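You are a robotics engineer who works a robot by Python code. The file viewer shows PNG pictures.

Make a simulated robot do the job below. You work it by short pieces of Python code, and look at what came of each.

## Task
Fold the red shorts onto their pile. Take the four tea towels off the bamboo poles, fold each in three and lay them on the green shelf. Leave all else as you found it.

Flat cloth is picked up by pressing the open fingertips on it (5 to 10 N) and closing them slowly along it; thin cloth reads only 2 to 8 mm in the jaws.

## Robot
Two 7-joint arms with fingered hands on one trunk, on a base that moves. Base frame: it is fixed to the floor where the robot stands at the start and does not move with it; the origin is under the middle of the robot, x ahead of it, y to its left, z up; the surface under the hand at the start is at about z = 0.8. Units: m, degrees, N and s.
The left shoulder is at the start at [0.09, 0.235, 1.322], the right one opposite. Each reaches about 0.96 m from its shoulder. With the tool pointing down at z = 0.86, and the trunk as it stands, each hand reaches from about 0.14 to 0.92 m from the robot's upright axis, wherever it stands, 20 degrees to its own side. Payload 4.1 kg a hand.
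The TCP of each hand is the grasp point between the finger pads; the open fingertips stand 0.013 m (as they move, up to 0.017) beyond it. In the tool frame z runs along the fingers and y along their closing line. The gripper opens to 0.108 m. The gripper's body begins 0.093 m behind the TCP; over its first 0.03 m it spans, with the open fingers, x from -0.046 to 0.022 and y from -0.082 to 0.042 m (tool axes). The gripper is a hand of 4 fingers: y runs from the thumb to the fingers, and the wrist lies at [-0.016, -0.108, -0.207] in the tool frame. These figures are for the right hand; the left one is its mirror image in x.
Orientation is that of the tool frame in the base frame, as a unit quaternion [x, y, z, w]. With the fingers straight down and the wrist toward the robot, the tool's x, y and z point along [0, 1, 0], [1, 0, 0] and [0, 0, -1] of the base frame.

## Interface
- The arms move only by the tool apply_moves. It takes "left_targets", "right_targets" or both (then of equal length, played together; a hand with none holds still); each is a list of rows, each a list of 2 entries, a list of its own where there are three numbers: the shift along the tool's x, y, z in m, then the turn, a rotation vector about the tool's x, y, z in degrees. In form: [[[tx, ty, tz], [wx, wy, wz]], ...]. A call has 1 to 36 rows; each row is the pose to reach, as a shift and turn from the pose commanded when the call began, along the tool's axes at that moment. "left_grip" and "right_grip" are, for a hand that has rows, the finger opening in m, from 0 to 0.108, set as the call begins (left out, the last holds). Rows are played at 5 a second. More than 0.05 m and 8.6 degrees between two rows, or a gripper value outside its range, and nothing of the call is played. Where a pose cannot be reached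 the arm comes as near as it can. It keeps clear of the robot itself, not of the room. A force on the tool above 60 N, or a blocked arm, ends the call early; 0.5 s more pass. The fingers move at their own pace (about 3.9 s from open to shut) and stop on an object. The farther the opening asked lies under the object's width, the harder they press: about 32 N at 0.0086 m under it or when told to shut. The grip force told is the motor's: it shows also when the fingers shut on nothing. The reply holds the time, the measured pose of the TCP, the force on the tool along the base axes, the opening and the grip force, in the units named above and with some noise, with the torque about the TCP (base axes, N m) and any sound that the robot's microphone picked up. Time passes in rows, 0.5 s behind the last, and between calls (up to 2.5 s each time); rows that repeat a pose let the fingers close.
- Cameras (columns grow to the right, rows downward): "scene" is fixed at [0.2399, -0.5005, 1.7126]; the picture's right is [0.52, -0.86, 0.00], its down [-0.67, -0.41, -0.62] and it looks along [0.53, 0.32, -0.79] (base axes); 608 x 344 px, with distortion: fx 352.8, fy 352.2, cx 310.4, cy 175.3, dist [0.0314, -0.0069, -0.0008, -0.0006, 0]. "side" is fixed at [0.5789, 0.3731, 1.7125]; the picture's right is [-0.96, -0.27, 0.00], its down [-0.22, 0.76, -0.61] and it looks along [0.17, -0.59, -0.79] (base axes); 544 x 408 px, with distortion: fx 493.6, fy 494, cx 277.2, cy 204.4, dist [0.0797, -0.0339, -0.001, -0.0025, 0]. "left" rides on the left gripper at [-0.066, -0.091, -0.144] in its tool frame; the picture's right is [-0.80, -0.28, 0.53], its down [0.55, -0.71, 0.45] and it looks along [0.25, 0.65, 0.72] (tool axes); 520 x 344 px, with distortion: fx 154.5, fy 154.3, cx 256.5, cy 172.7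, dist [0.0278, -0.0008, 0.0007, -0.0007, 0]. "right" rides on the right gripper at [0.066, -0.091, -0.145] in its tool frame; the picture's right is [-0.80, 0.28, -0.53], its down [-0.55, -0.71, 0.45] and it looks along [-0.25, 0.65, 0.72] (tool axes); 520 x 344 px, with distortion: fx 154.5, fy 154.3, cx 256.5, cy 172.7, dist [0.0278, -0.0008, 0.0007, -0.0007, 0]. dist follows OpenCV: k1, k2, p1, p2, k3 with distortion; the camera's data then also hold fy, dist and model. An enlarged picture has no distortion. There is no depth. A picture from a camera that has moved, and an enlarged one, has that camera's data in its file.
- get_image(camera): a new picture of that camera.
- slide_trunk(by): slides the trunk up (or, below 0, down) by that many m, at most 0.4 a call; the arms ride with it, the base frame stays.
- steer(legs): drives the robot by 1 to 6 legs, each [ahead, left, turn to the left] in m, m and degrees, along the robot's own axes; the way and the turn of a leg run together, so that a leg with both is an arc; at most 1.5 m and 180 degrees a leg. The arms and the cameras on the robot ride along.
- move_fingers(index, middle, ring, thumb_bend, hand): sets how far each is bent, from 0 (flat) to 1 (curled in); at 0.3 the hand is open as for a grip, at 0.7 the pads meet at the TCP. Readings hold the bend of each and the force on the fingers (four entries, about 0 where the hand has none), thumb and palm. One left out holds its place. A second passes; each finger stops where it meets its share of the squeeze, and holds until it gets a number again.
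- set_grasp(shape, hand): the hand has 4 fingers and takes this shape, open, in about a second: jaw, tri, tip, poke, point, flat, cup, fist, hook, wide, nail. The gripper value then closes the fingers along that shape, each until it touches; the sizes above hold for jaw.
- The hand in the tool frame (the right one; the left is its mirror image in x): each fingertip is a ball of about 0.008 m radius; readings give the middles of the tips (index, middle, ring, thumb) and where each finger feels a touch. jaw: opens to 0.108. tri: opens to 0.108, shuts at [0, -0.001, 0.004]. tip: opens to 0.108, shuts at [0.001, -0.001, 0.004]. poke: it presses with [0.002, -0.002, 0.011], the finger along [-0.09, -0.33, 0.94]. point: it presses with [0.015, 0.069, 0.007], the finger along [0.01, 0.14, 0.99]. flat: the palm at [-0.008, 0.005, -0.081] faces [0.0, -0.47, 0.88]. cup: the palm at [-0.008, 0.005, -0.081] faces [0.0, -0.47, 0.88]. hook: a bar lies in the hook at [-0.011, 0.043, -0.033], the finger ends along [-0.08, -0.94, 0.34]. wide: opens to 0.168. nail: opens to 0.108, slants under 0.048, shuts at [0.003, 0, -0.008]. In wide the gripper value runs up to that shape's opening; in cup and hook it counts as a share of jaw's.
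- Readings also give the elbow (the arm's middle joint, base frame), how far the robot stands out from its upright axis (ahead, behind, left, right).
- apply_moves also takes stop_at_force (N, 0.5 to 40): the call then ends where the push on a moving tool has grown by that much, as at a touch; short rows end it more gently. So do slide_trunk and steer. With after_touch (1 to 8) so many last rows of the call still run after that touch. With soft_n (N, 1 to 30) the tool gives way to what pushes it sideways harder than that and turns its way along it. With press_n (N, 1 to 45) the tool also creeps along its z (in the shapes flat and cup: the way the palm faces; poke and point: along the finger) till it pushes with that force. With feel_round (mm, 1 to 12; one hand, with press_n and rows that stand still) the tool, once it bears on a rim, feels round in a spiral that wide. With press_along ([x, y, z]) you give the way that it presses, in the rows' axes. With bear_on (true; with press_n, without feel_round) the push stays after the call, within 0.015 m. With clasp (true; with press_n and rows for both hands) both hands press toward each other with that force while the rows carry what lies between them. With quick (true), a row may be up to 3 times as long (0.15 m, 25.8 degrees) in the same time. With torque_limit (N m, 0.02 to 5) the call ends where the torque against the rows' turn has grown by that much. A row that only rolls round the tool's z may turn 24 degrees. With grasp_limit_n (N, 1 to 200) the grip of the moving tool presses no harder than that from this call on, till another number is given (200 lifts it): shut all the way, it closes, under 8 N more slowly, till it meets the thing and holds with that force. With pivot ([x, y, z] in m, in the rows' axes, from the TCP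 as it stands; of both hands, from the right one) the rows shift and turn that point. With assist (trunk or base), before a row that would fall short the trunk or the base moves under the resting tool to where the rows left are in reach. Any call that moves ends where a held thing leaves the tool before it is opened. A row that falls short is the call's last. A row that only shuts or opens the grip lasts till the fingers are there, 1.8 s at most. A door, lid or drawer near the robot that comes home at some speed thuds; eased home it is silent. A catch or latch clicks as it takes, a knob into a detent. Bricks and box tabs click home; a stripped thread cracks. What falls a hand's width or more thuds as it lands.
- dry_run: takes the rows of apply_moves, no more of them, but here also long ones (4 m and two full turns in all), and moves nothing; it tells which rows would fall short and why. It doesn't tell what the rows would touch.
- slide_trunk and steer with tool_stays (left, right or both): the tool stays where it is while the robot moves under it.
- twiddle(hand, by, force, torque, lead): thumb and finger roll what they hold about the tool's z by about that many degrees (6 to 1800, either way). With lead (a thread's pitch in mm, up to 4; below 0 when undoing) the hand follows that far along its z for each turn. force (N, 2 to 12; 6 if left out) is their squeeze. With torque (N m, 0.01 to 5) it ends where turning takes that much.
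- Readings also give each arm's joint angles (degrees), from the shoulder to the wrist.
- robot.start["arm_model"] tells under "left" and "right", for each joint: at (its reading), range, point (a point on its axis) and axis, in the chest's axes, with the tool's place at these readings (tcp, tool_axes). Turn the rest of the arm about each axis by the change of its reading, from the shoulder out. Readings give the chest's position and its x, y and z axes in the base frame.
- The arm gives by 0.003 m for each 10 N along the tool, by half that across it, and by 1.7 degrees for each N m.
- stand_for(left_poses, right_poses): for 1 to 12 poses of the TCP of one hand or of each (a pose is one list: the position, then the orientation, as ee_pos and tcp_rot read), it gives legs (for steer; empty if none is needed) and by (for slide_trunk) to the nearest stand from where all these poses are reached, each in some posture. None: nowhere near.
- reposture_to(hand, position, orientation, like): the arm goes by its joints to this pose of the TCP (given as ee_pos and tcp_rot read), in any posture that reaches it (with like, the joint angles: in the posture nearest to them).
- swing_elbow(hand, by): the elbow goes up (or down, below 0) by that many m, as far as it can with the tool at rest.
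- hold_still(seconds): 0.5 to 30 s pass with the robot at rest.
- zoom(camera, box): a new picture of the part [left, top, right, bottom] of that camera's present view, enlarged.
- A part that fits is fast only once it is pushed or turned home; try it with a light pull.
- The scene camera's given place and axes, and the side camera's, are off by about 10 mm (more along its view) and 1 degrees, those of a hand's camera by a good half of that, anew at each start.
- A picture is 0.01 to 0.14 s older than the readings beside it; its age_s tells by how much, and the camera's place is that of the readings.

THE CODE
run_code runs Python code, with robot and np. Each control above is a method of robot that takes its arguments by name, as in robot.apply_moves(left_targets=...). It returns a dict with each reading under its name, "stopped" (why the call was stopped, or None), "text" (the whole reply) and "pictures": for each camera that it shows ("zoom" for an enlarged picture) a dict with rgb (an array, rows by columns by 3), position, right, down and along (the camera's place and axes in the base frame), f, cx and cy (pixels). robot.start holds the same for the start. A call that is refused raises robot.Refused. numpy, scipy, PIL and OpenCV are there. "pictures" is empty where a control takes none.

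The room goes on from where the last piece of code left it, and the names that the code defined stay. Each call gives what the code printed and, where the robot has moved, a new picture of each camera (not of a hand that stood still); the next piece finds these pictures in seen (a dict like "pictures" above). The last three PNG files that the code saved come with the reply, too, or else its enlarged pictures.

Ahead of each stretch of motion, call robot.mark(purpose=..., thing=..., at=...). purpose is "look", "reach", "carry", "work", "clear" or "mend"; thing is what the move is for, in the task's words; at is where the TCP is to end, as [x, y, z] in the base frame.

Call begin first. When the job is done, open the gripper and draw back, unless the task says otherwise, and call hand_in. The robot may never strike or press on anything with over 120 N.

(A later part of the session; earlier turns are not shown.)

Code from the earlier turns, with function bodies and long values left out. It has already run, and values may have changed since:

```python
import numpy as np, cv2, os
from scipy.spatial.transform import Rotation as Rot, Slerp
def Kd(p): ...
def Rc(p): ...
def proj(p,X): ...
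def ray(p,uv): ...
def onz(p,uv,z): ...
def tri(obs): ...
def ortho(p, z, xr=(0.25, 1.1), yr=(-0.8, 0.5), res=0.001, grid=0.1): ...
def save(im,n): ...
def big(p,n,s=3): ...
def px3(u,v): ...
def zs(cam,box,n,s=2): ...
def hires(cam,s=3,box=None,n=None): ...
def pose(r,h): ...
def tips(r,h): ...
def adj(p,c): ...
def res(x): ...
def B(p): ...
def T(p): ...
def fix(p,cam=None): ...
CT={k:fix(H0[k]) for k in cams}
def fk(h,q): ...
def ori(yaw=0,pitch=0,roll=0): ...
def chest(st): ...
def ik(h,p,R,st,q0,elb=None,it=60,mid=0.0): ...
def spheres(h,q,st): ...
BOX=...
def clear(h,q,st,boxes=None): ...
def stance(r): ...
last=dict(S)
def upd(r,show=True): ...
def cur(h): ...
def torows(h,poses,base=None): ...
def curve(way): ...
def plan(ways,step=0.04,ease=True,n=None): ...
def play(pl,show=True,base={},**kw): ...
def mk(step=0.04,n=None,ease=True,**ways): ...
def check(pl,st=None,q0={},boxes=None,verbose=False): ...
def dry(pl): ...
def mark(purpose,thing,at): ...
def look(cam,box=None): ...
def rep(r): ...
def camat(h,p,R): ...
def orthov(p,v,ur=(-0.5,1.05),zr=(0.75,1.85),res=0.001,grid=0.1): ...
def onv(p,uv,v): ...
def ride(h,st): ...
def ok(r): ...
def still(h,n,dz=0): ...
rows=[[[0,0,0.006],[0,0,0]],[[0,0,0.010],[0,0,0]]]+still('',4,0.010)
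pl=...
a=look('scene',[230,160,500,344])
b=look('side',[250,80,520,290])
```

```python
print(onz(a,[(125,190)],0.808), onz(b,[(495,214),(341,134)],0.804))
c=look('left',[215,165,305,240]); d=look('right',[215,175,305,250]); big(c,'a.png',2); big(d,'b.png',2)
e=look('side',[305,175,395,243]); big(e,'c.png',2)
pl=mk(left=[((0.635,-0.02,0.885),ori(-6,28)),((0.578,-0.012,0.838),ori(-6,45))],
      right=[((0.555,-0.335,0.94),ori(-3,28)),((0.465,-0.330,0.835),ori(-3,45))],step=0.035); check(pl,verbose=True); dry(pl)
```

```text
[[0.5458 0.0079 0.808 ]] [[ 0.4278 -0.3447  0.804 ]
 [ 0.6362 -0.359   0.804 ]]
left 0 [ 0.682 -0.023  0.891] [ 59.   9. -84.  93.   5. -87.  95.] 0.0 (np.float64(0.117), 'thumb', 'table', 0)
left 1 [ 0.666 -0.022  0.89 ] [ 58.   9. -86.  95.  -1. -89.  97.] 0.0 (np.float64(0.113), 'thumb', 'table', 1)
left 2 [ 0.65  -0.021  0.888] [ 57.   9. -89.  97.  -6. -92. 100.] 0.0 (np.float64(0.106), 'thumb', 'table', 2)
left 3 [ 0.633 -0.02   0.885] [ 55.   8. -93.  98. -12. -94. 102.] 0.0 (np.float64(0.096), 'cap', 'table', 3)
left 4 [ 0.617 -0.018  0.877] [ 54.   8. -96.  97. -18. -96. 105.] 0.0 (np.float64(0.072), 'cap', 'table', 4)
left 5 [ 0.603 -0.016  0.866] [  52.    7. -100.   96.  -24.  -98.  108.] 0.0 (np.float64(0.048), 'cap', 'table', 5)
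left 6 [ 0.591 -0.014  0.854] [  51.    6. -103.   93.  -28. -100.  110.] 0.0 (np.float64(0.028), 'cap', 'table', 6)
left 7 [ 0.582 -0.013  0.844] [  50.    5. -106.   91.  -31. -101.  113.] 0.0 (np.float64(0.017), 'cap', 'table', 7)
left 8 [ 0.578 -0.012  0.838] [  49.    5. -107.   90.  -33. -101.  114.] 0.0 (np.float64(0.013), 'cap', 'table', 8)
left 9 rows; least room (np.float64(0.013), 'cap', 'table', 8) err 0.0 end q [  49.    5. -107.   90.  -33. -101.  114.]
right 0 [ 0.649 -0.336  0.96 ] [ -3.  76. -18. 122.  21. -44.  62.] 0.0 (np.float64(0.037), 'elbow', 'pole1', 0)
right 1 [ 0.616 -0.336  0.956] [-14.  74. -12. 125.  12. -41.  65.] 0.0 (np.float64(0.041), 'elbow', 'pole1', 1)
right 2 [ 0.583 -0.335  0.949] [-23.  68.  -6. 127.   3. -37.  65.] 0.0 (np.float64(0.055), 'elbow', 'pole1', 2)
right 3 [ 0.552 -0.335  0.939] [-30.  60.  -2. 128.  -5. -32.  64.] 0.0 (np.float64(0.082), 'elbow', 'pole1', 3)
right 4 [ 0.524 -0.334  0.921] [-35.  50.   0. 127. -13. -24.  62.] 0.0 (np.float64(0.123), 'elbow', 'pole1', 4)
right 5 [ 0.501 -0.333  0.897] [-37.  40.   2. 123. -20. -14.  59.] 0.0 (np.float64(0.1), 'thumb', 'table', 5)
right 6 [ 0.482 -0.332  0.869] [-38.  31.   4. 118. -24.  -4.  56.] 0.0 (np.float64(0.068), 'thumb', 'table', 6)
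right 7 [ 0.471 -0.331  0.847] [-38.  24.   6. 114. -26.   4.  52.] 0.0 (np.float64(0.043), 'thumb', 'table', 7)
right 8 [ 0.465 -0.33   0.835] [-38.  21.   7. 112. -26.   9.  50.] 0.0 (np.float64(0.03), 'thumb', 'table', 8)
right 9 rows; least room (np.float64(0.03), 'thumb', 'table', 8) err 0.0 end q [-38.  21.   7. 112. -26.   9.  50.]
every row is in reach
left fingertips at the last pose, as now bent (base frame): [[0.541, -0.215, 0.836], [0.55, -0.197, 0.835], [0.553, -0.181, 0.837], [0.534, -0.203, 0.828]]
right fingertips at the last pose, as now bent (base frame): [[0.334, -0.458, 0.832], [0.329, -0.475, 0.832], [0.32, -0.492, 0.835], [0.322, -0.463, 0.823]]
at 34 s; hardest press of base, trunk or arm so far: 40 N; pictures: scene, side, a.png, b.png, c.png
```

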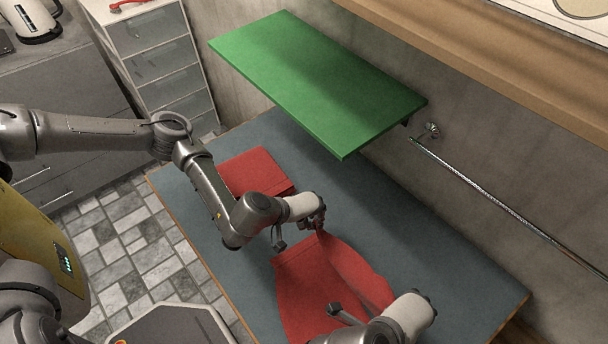

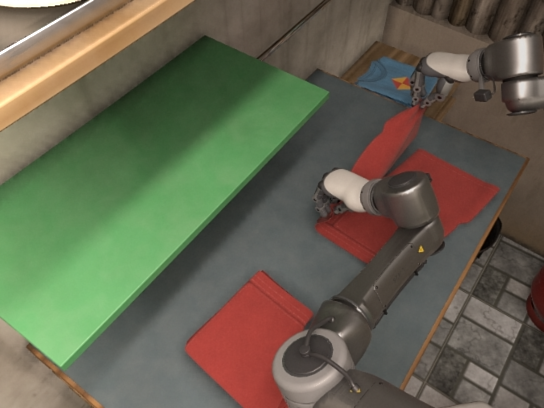

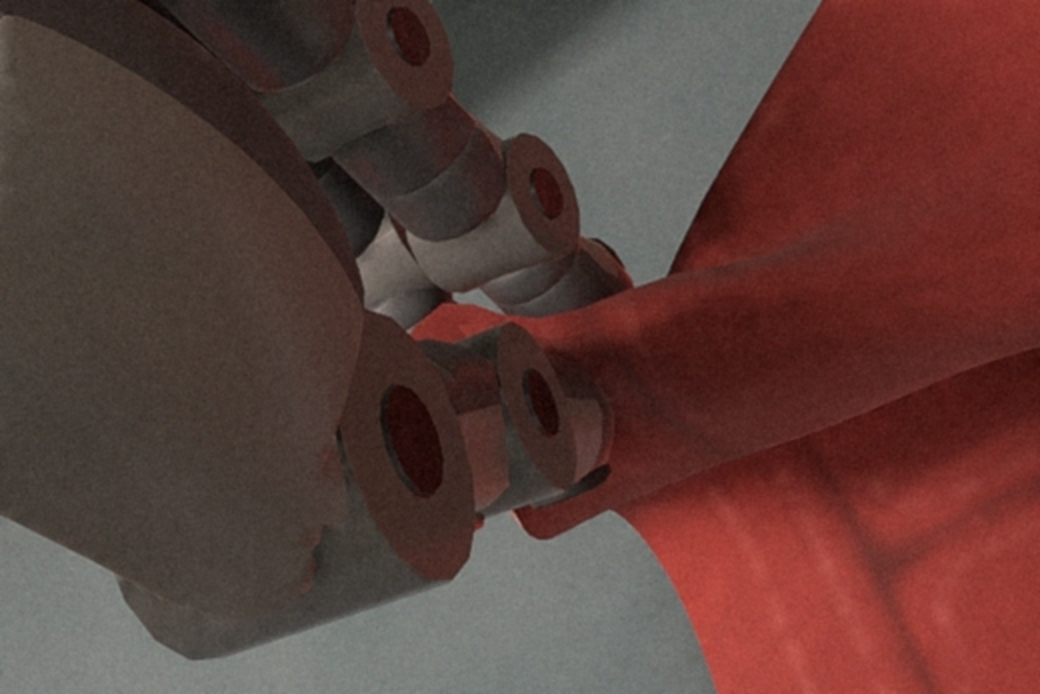

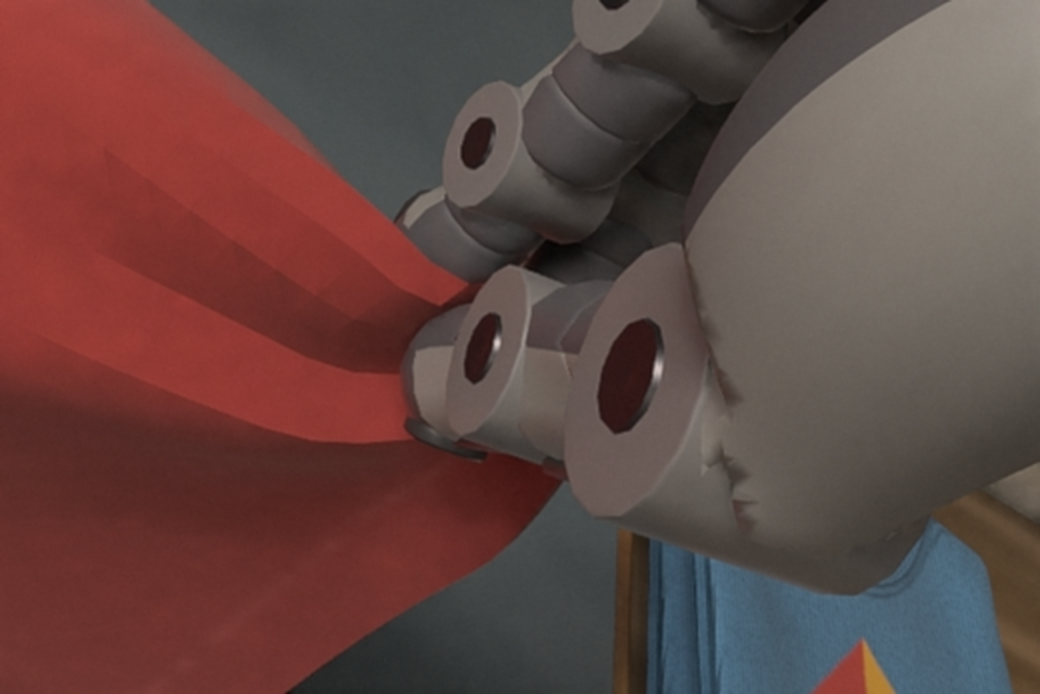

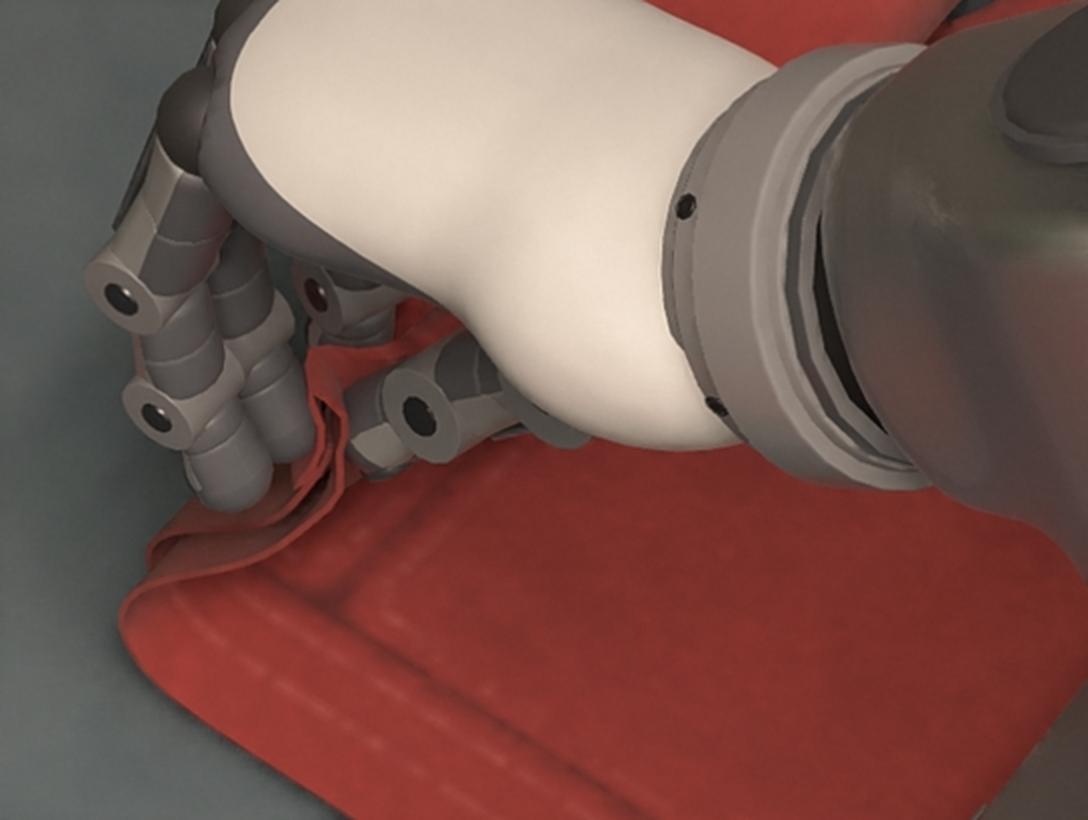

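```python
mark('work','red shorts',[0.58,-0.012,0.838])
pl=mk(left=[((0.635,-0.018,0.888),ori(-6,28)),((0.58,-0.011,0.84),ori(-6,40))],
      right=[((0.555,-0.333,0.945),ori(-3,28)),((0.468,-0.327,0.838),ori(-3,45))],step=0.035); check(pl)
ok(play(pl))
a=look('scene',[230,160,500,344]); b=look('side',[290,110,520,290]); big(a,'a.png',2); big(b,'b.png',2)
```

```text
left 9 rows; least room (np.float64(0.026), 'cap', 'table', 8) err 0.0 end q [  50.    6. -104.   93.  -28. -100.  111.]
right 9 rows; least room (np.float64(0.032), 'thumb', 'table', 8) err 0.0 end q [-38.  21.   7. 112. -26.   8.  51.]
t 36.2 | stance [0.084 0.134 0.2   1.249]
  left [ 0.5795 -0.0129  0.8398] z [ 0.64 -0.07 -0.76] y [ 0.76 -0.08  0.65] F [-0.9 -2.5  2.3] w 0.0 g 32.3 ff [0.0, 0.0, 0.1, 0.1, 0.0, 0.1] q [  49.    6. -104.   93.  -29. -100.  111.] elb [0.44 0.35 0.99]
  right [ 0.4679 -0.3271  0.8378] z [ 0.7  -0.04 -0.71] y [ 0.71 -0.04  0.71] F [-0.8  1.7  0.3] w 0.0 g 31.9 ff [0.0, 0.0, 0.0, 0.0, 0.0, 0.1] q [-39.  22.   6. 114. -22.   6.  47.] elb [-0.07 -0.23  0.96]
   ["left joints allow a turn about the tool's z of: [160.0, -50.0]", "right joints allow a turn about the tool's z of: [50.0, -240.0]", 'hardest press of base, trunk or arm so far: 40 N', 'stops so far: 2']
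at 36 s; hardest press of base, trunk or arm so far: 40 N; pictures: scene, right, left, side, a.png, b.png
```

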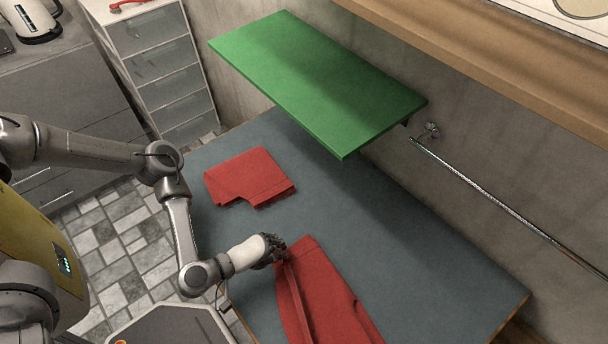

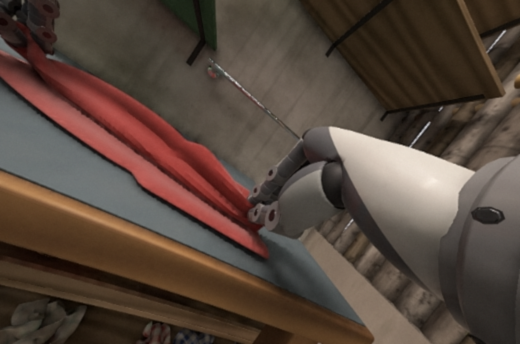

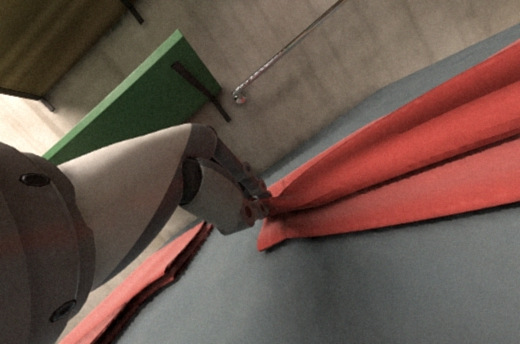

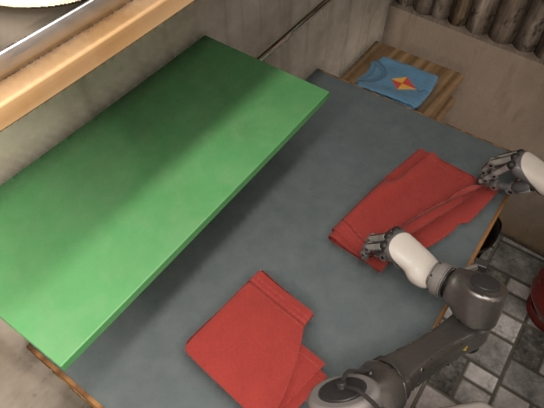

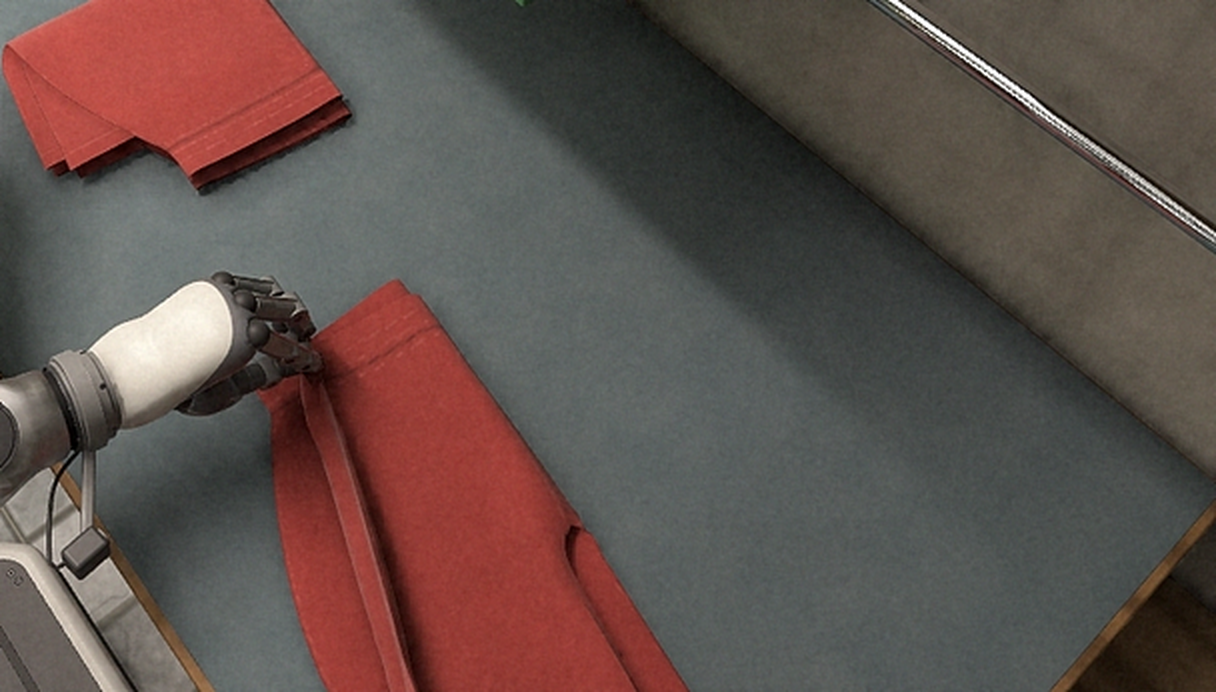

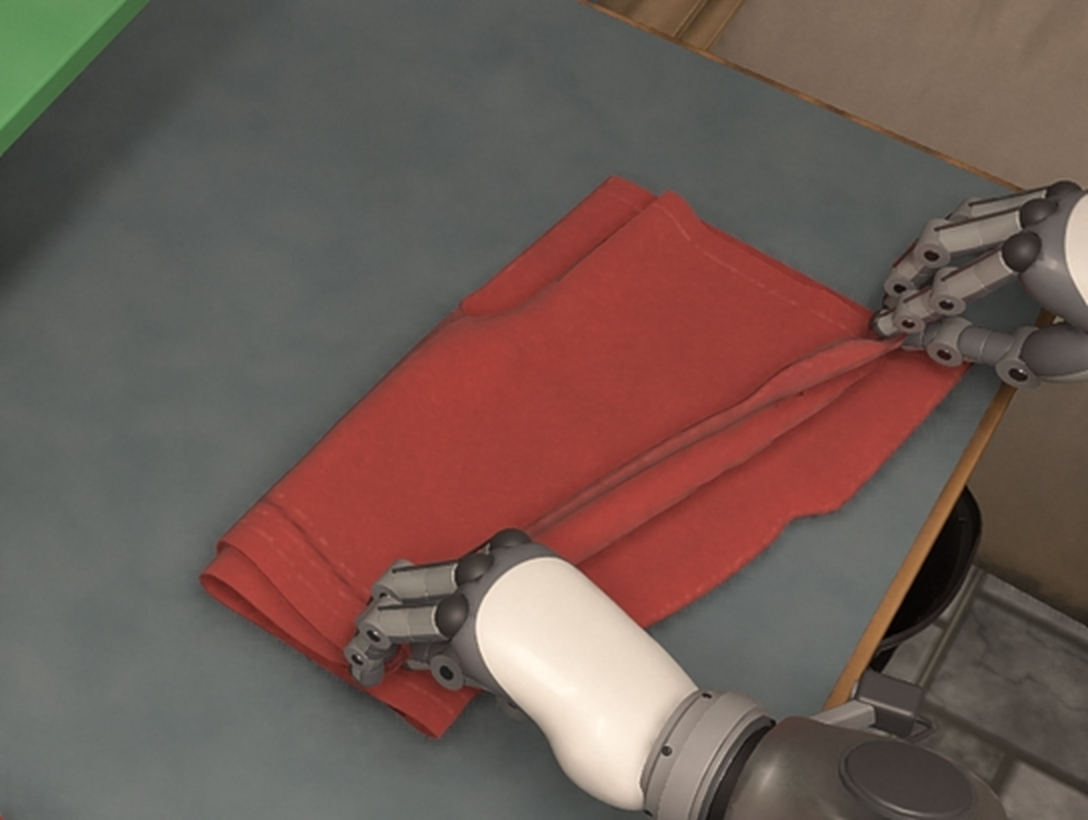

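```python
def top(n='a.png',ur=(0.38,0.80),vr=(-0.45,0.1),z=0.81,res=0.0007,camsel=('scene','side'),s=3):
    ims=[]
    for cam in camsel:
        c=CT[cam]; uv=proj(c,[(u,v,z) for u in ur for v in vr])/3
        H,W=np.array(c['rgb'].shape[:2])//3
        l,t=np.clip(np.nanmin(uv,0),0,[W-20,H-20]); r,b=np.clip(np.nanmax(uv,0),[20,20],[W,H])
        ims.append(ortho(look(cam,[l,t,r,b]),z,ur,vr,res,0.05))
    save(np.hstack(ims),n)
top()
e=look('side',[400,150,520,240]); big(e,'b.png',2)
```

```text
at 36 s; hardest press of base, trunk or arm so far: 40 N; pictures: a.png, b.png
```

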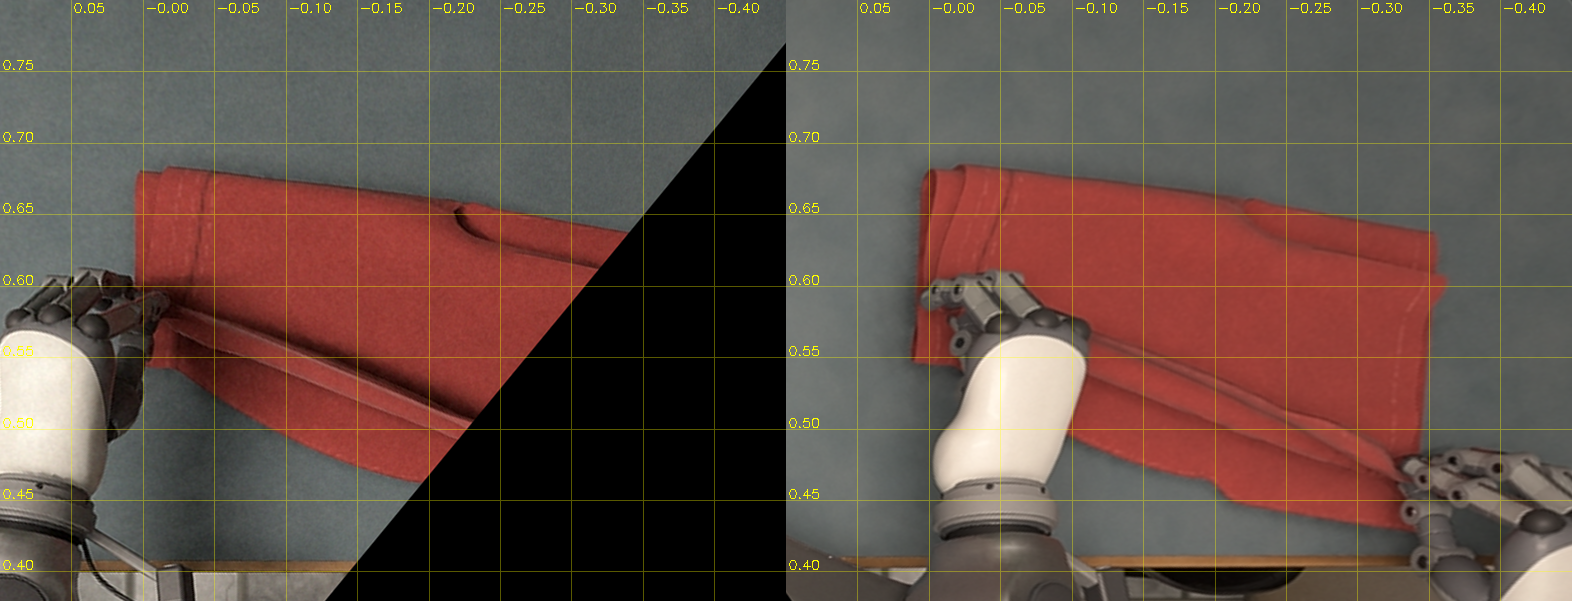

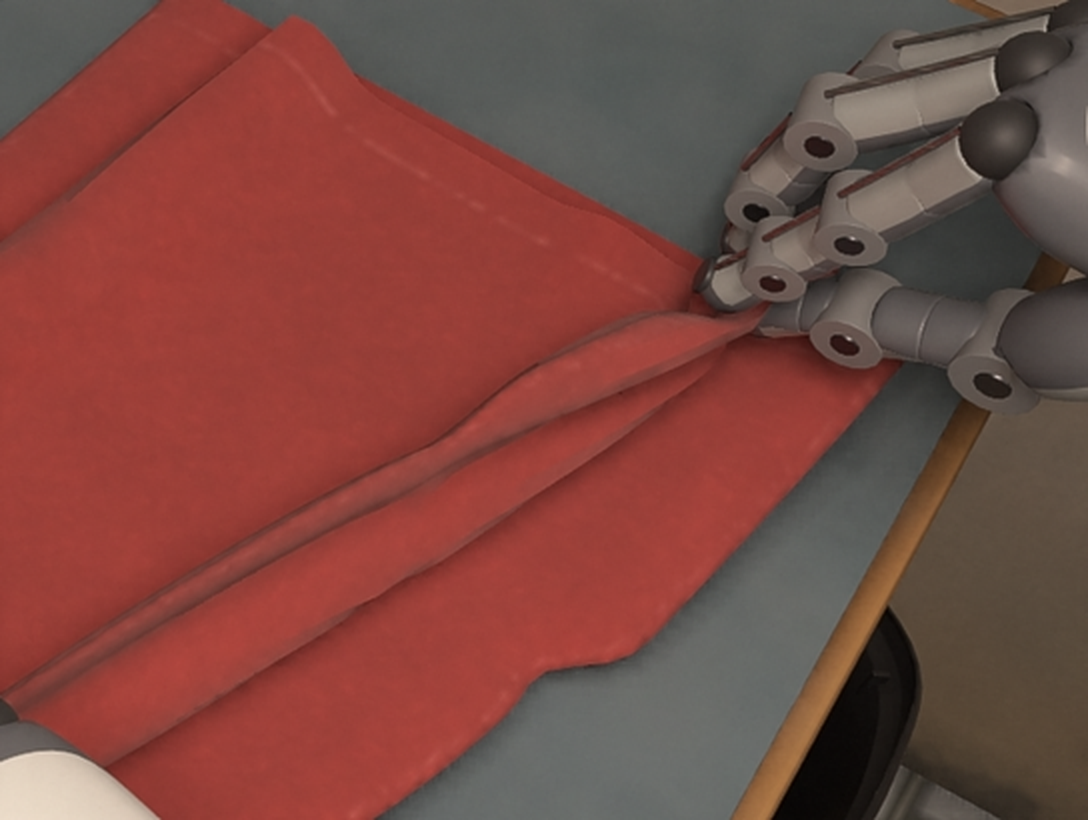

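```python
mark('clear','red shorts',[0.50,-0.0,0.90])
pL,RL=cur('left'); pR,RR=cur('right')
pl=mk(left=[(pL+[-0.03,0,0.004],RL),(pL+[-0.07,0.02,0.07],ori(-6,30))],right=[(pR+[-0.03,0,0.003],RR),(pR+[-0.055,0,0.07],ori(5,35))],step=0.025)
pl={'left':[(pL,RL),(pL+[-0.002,0,0],RL),(pL+[-0.004,0,0],RL)]+pl['left'],'right':[(pR,RR),(pR+[-0.002,0,0],RR),(pR+[-0.004,0,0],RR)]+pl['right']}
check(pl)
ok(play(pl,left_grip=0.035,right_grip=0.035))
top(); e=look('side',[310,130,510,280]); big(e,'b.png',2)
```

```text
left 9 rows; least room (np.float64(0.025), 'cap', 'table', 0) err 0.0 end q [  48.    7.  -98.  114.  -23. -113.   98.]
right 9 rows; least room (np.float64(0.032), 'thumb', 'table', 0) err 0.0 end q [-53.  43.   8. 127. -17.   0.  58.]
t 39.1 | stance [0.083 0.134 0.2   1.249]
  left [0.5103 0.0081 0.9099] z [ 0.49 -0.05 -0.87] y [ 0.86 -0.09  0.5 ] F [-1.   0.5 -1.7] w 0.0358 g 0.2 ff [0.0, 0.1, 0.0, 0.0, 0.1, 0.0] q [  37.    6.  -90.  113.  -33. -107.   86.] elb [0.39 0.36 0.94]
  right [ 0.4135 -0.3276  0.9075] z [ 0.58  0.05 -0.81] y [0.81 0.07 0.58] F [-1.1 -1.2 -0.1] w 0.0358 g 0.1 ff [0.0, 0.0, 0.1, 0.0, 0.0, 0.0] q [-54.  42.   8. 127. -17.   1.  57.] elb [-0.12 -0.33  1.09]
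   ["left joints allow a turn about the tool's z of: [150.0, -30.0]", "right joints allow a turn about the tool's z of: [70.0, -230.0]", 'hardest press of base, trunk or arm so far: 40 N', 'stops so far: 2']
at 39 s; hardest press of base, trunk or arm so far: 40 N; pictures: scene, right, left, side, a.png, b.png
```

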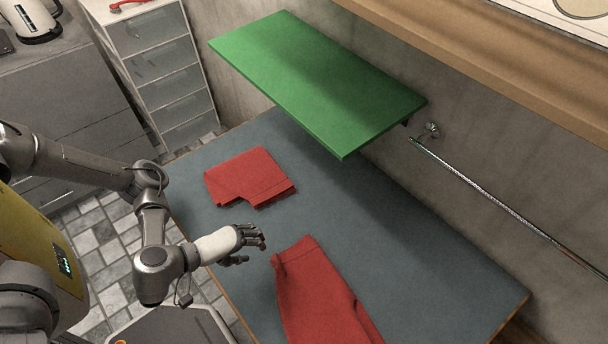

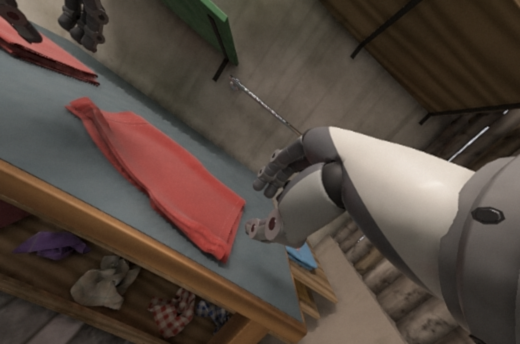

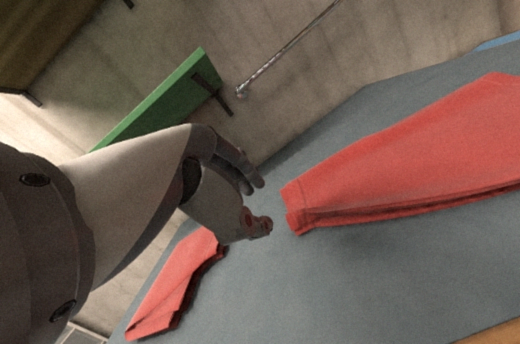

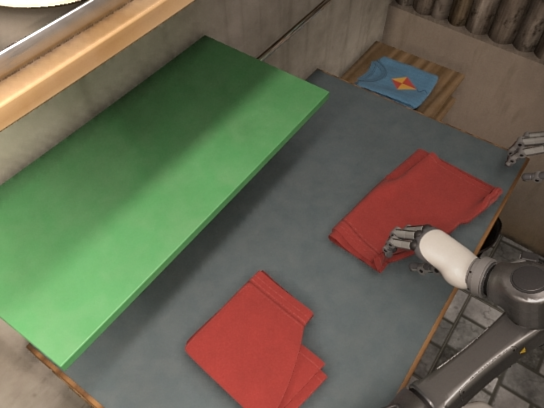

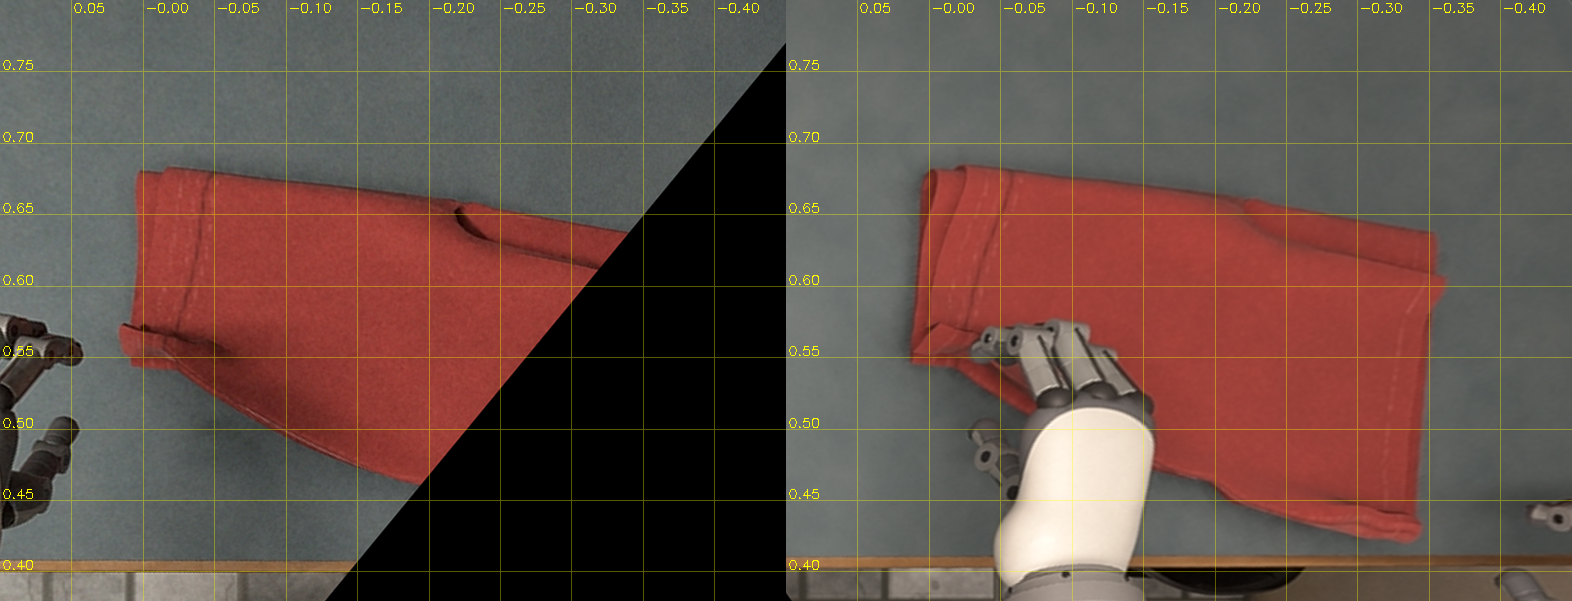

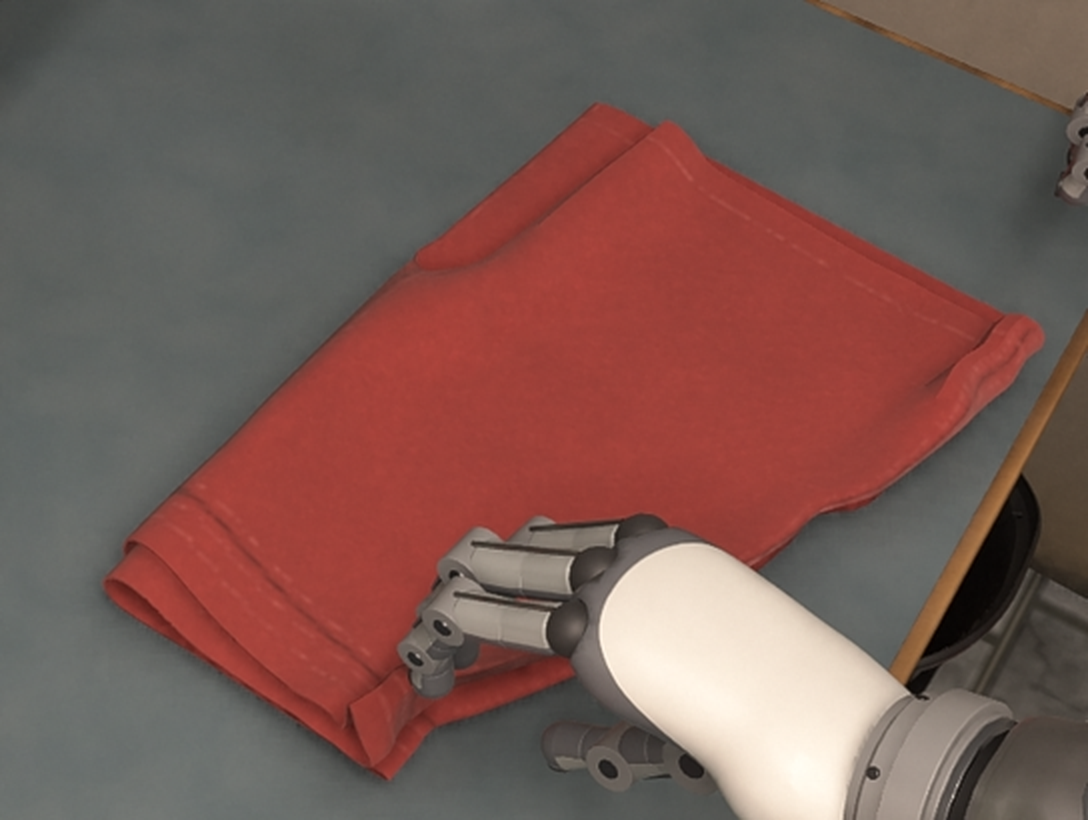

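```python
a=look('left',[265,165,355,245]); b=look('right',[175,200,265,275]); c=look('right',[55,85,145,160])
big(a,'a.png',2); big(b,'b.png',2); big(c,'c.png',2)
```

```text
at 39 s; hardest press of base, trunk or arm so far: 40 N; pictures: a.png, b.png, c.png
```

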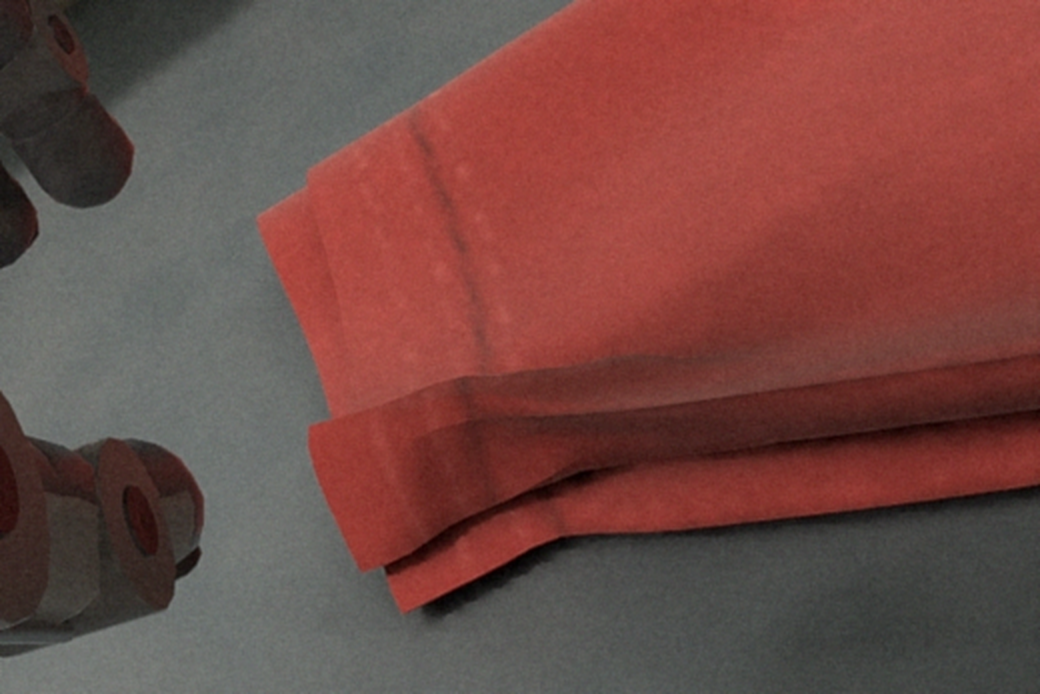

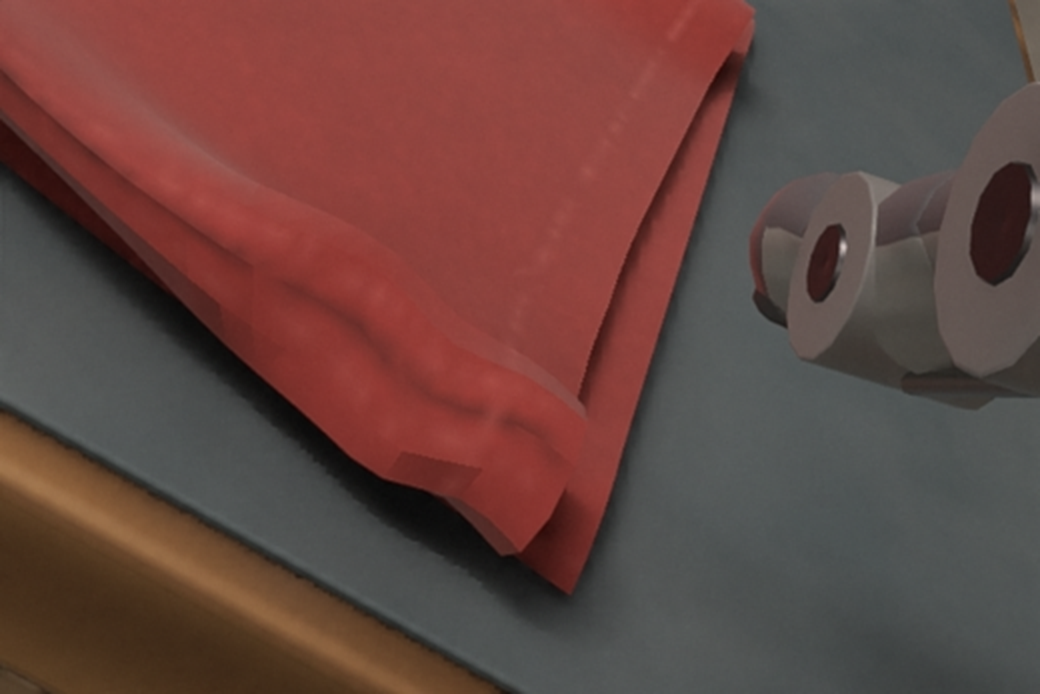

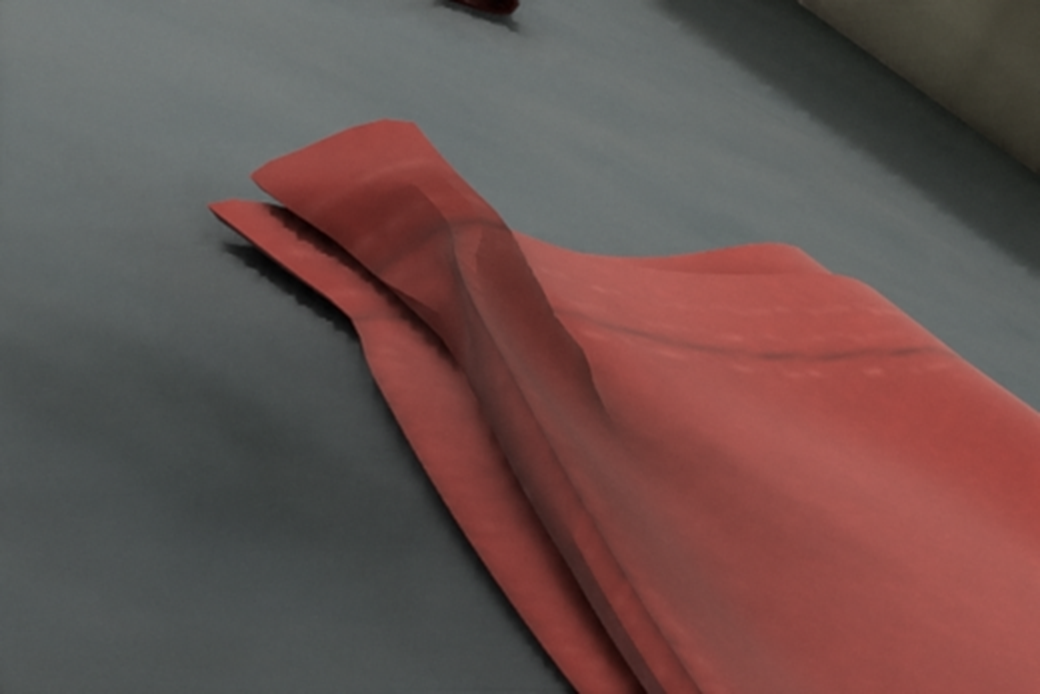

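```python
BOX['pile']=([.52,.15,.8],[.78,.39,.835])
BOX['pole1']=([-.31,-.66,0.99],[.51,-.58,1.265])
G2=np.array([0.607,-0.015,0.832])
pl=mk(right=[((0.52,-0.20,0.92),ori(50,15)),(G2+[-0.003,-0.015,0.03],ori(84,2)),(G2,ori(87,0))],
      left=[((0.52,0.10,0.96),ori(-25,22)),((0.54,0.19,0.98),ori(-55,15)),((0.545,0.20,0.98),ori(-60,15))],step=0.045)
q=check(pl); dry(pl)
w={'right':[(G2-[0,0,.018],ori(87)),((0.604,-0.04,0.86),ori(87,2)),((0.597,-0.11,0.925),ori(86,7)),((0.59,-0.19,0.95),ori(85,14)),((0.583,-0.28,0.925),ori(85,24)),((0.575,-0.355,0.842),ori(85,35))]}
pf=plan(w,0.04); q2=check(pf,q0=q,verbose=True)
for a,r,n in spheres('right',q2['right'],stance(last))[3:10]: print(n,a)
```

```text
right 14 rows; least room (np.float64(0.019), 'elbow', 'pole1', 5) err 0.0 end q [  73.   58. -112.   95.  -38.   22.   97.]
left 14 rows; least room (np.float64(0.07), 'elbow', 'table', 0) err 0.02 end q [ 55.  65. -81. 141.  24. -38.  51.]
every row is in reach
left fingertips at the last pose, as now bent (base frame): [[0.576, -0.018, 0.983], [0.593, -0.015, 0.983], [0.611, -0.012, 0.987], [0.577, 0.032, 0.97]]
right fingertips at the last pose, as now bent (base frame): [[0.568, -0.188, 0.827], [0.585, -0.194, 0.827], [0.601, -0.202, 0.831], [0.558, -0.239, 0.828]]
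right 0 [ 0.606 -0.024  0.834] [  72.   60. -110.   95.  -38.   23.   95.] 0.0 (np.float64(0.062), 'knuckle', 'table', 0)
right 1 [ 0.603 -0.045  0.866] [  72.   65. -108.   98.  -37.   27.   94.] 0.0 (np.float64(0.094), 'knuckle', 'table', 1)
right 2 [ 0.601 -0.069  0.894] [  71.   70. -105.  100.  -35.   30.   91.] 0.0 (np.float64(0.106), 'elbow', 'pole1', 2)
right 3 [ 0.598 -0.098  0.918] [  70.   75. -102.  101.  -32.   34.   87.] 0.0 (np.float64(0.087), 'elbow', 'pole1', 3)
right 4 [ 0.595 -0.132  0.935] [ 66.  80. -99. 101. -28.  39.  81.] 0.0 (np.float64(0.07), 'elbow', 'pole1', 4)
right 5 [ 0.592 -0.167  0.947] [ 63.  84. -96.  99. -23.  44.  74.] 0.0 (np.float64(0.057), 'elbow', 'pole1', 5)
right 6 [ 0.589 -0.204  0.949] [ 58.  86. -94.  95. -17.  50.  67.] 0.0 (np.float64(0.049), 'elbow', 'pole1', 6)
right 7 [ 0.586 -0.241  0.941] [ 54.  87. -92.  89. -11.  57.  59.] 0.0 (np.float64(0.044), 'elbow', 'pole1', 7)
right 8 [ 0.583 -0.276  0.927] [ 50.  85. -92.  82.  -6.  65.  52.] 0.0 (np.float64(0.044), 'elbow', 'pole1', 8)
right 9 [ 0.58  -0.307  0.906] [ 46.  82. -92.  73.  -2.  73.  46.] 0.0 (np.float64(0.012), 'cap', 'pole1', 9)
right 10 [ 0.578 -0.332  0.879] [ 42.  77. -93.  62.   2.  81.  42.] 0.0 (np.float64(-0.001), 'cap', 'pole1', 10)
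right 11 [ 0.576 -0.348  0.855] [ 40.  72. -94.  52.   5.  88.  39.] 0.0 (np.float64(-0.006), 'fore', 'pole1', 11)
right 12 [ 0.575 -0.355  0.842] [ 39.  69. -94.  45.   6.  93.  38.] 0.0 (np.float64(0.002), 'fore', 'pole1', 12)
right 13 rows; least room (np.float64(-0.006), 'fore', 'pole1', 11) err 0.0 end q [ 39.  69. -94.  45.   6.  93.  38.]
elbow [ 0.3284 -0.4295  1.1419]
fore [ 0.3894 -0.4943  1.0768]
fore [ 0.4222 -0.5134  1.0355]
fore [ 0.455  -0.5325  0.9941]
fore [ 0.4879 -0.5516  0.9528]
cap [ 0.5126 -0.5719  0.9056]
wrist [ 0.5731 -0.5629  0.9495]
at 39 s; hardest press of base, trunk or arm so far: 40 N; pictures: scene, side
```

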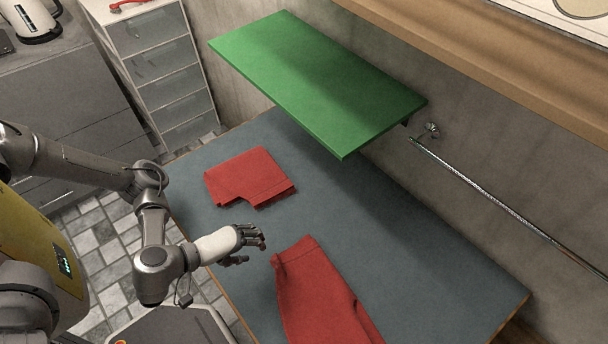

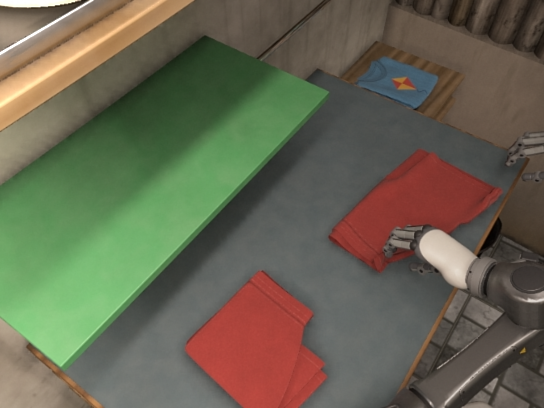

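```python
BOX['pole1']=([-.31,-.62,1.22],[.51,-.58,1.265]); BOX['tow1']=([-.23,-.66,0.99],[.44,-.585,1.26])
for mid in [((0.52,-0.20,0.92),ori(50,15)),((0.50,-0.15,0.90),ori(30,25)),((0.55,-0.13,0.90),ori(25,25)),((0.54,-0.10,0.90),ori(30,35)),((0.60,-0.16,0.90),ori(30,20))]:
    pl=mk(right=[mid,(G2+[-0.003,-0.015,0.03],ori(84,2)),(G2,ori(87,0))],step=0.045)
    q=check(pl,boxes=['pole1','tow1'])
w={'right':[(G2-[0,0,.018],ori(87)),((0.604,-0.04,0.86),ori(87,2)),((0.597,-0.11,0.925),ori(86,7)),((0.59,-0.19,0.95),ori(85,16)),((0.583,-0.28,0.925),ori(85,28)),((0.576,-0.35,0.86),ori(85,40))]}
pf=plan(w,0.04); q2=check(pf,q0=q)
pl=mk(left=[((0.55,0.10,0.96),ori(-25,22)),((0.60,0.17,0.96),ori(-55,20))]); check(pl,verbose=True)
```

```text
right 14 rows; least room (np.float64(0.019), 'elbow', 'pole1', 6) err 0.0 end q [  73.   58. -112.   95.  -38.   22.   97.]
right 14 rows; least room (np.float64(0.037), 'elbow', 'tow1', 6) err 0.0 end q [  92.   51. -138.  111.   50.    8.   20.]
right 16 rows; least room (np.float64(0.05), 'elbow', 'tow1', 8) err 0.0 end q [  97.   47. -142.  113.   75.   11.   -0.]
right 16 rows; least room (np.float64(0.053), 'elbow', 'tow1', 8) err 0.0 end q [  89.   53. -136.  108.   32.    9.   35.]
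right 16 rows; least room (np.float64(0.042), 'elbow', 'tow1', 6) err 0.0 end q [  93.   50. -139.  112.   61.    9.   10.]
right 12 rows; least room (np.float64(0.025), 'fore', 'tow1', 11) err 0.01 end q [  57.   66. -139.   51.   36.  100.   23.]
left 0 [0.517 0.026 0.922] [  38.   10.  -88.  118.  -30. -105.   83.] 0.0 (np.float64(0.074), 'elbow', 'table', 0)
left 1 [0.53  0.057 0.942] [  40.   17.  -85.  126.  -24. -100.   79.] 0.0 (np.float64(0.091), 'elbow', 'table', 1)
left 2 [0.542 0.086 0.957] [ 41.  25. -81. 133. -16. -94.  76.] 0.0 (np.float64(0.115), 'elbow', 'table', 2)
left 3 [0.554 0.108 0.96 ] [ 42.  33. -78. 136.  -9. -84.  73.] 0.0 (np.float64(0.141), 'elbow', 'table', 3)
left 4 [0.566 0.127 0.96 ] [ 43.  41. -77. 136.  -4. -73.  70.] 0.0 (np.float64(0.146), 'thumb', 'pile', 4)
left 5 [0.577 0.145 0.96 ] [ 44.  47. -76. 136.   2. -61.  67.] 0.0 (np.float64(0.147), 'thumb', 'pile', 5)
left 6 [0.588 0.159 0.96 ] [ 47.  53. -76. 134.   8. -49.  62.] 0.0 (np.float64(0.14), 'knuckle', 'shelf', 6)
left 7 [0.596 0.167 0.96 ] [ 49.  56. -77. 132.  13. -41.  58.] 0.0 (np.float64(0.133), 'knuckle', 'shelf', 7)
left 8 [0.6  0.17 0.96] [ 51.  57. -78. 131.  16. -37.  56.] 0.0 (np.float64(0.13), 'knuckle', 'shelf', 8)
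left 9 rows; least room (np.float64(0.074), 'elbow', 'table', 0) err 0.0 end q [ 51.  57. -78. 131.  16. -37.  56.]
at 39 s; hardest press of base, trunk or arm so far: 40 N; pictures: none, as the robot has not moved
```

```python
def swung(h,z,q=None,st=None):
    st=st or stance(last); q=np.array(last[h+'_joint angles'] if q is None else q); c,Rch=chest(st); t,Rm,_,_=fk(h,q)
    z0=spheres(h,q,st)[3][0][2]
    for e in np.linspace(z0,z,8): q,_,_=ik(h,c+Rch.apply(t),Rch*Rot.from_matrix(Rm),st,q,elb=e,it=30)
    return q
for z in (1.0,0.95):
    q0=swung('right',z); print(np.round(q0),spheres('right',q0,stance(last))[3][0])
    pl=mk(right=[((0.54,-0.16,0.91),ori(40,20)),(G2+[-0.003,-0.015,0.03],ori(84,2)),(G2,ori(87,0))],step=0.045)
    q=check(pl,q0={'right':q0},boxes=['pole1','tow1'])
    q2=check(pf,q0=q); print(spheres('right',q2['right'],stance(last))[3][0],spheres('right',q['right'],stance(last))[3][0])
```

```text
[-45.  25.  28. 119. -80.  30. 116.] [-0.11   -0.2494  1.    ]
right 14 rows; least room (np.float64(0.105), 'elbow', 'tow1', 6) err 0.0 end q [  28.   41.  -32.   90. -100.   73.  121.]
right 12 rows; least room (np.float64(0.038), 'fore', 'tow1', 10) err 0.0 end q [ 22.  50. -11.  30. -56. 111.  59.]
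[ 0.3101 -0.383   1.038 ] [ 0.3541 -0.3231  1.0054]
[-38.  14.  38. 119. -88.  45. 119.] [-0.0777 -0.1956  0.95  ]
right 14 rows; least room (np.float64(0.138), 'cap', 'tow1', 0) err 0.0 end q [  24.   33.  -20.   90. -108.   83.  118.]
right 12 rows; least room (np.float64(0.048), 'fore', 'tow1', 11) err 0.003 end q [ 22.  48.  -1.  30. -66. 113.  60.]
[ 0.314  -0.3752  1.0307] [ 0.3375 -0.2872  0.9666]
at 39 s; hardest press of base, trunk or arm so far: 40 N; pictures: none, as the robot has not moved
```

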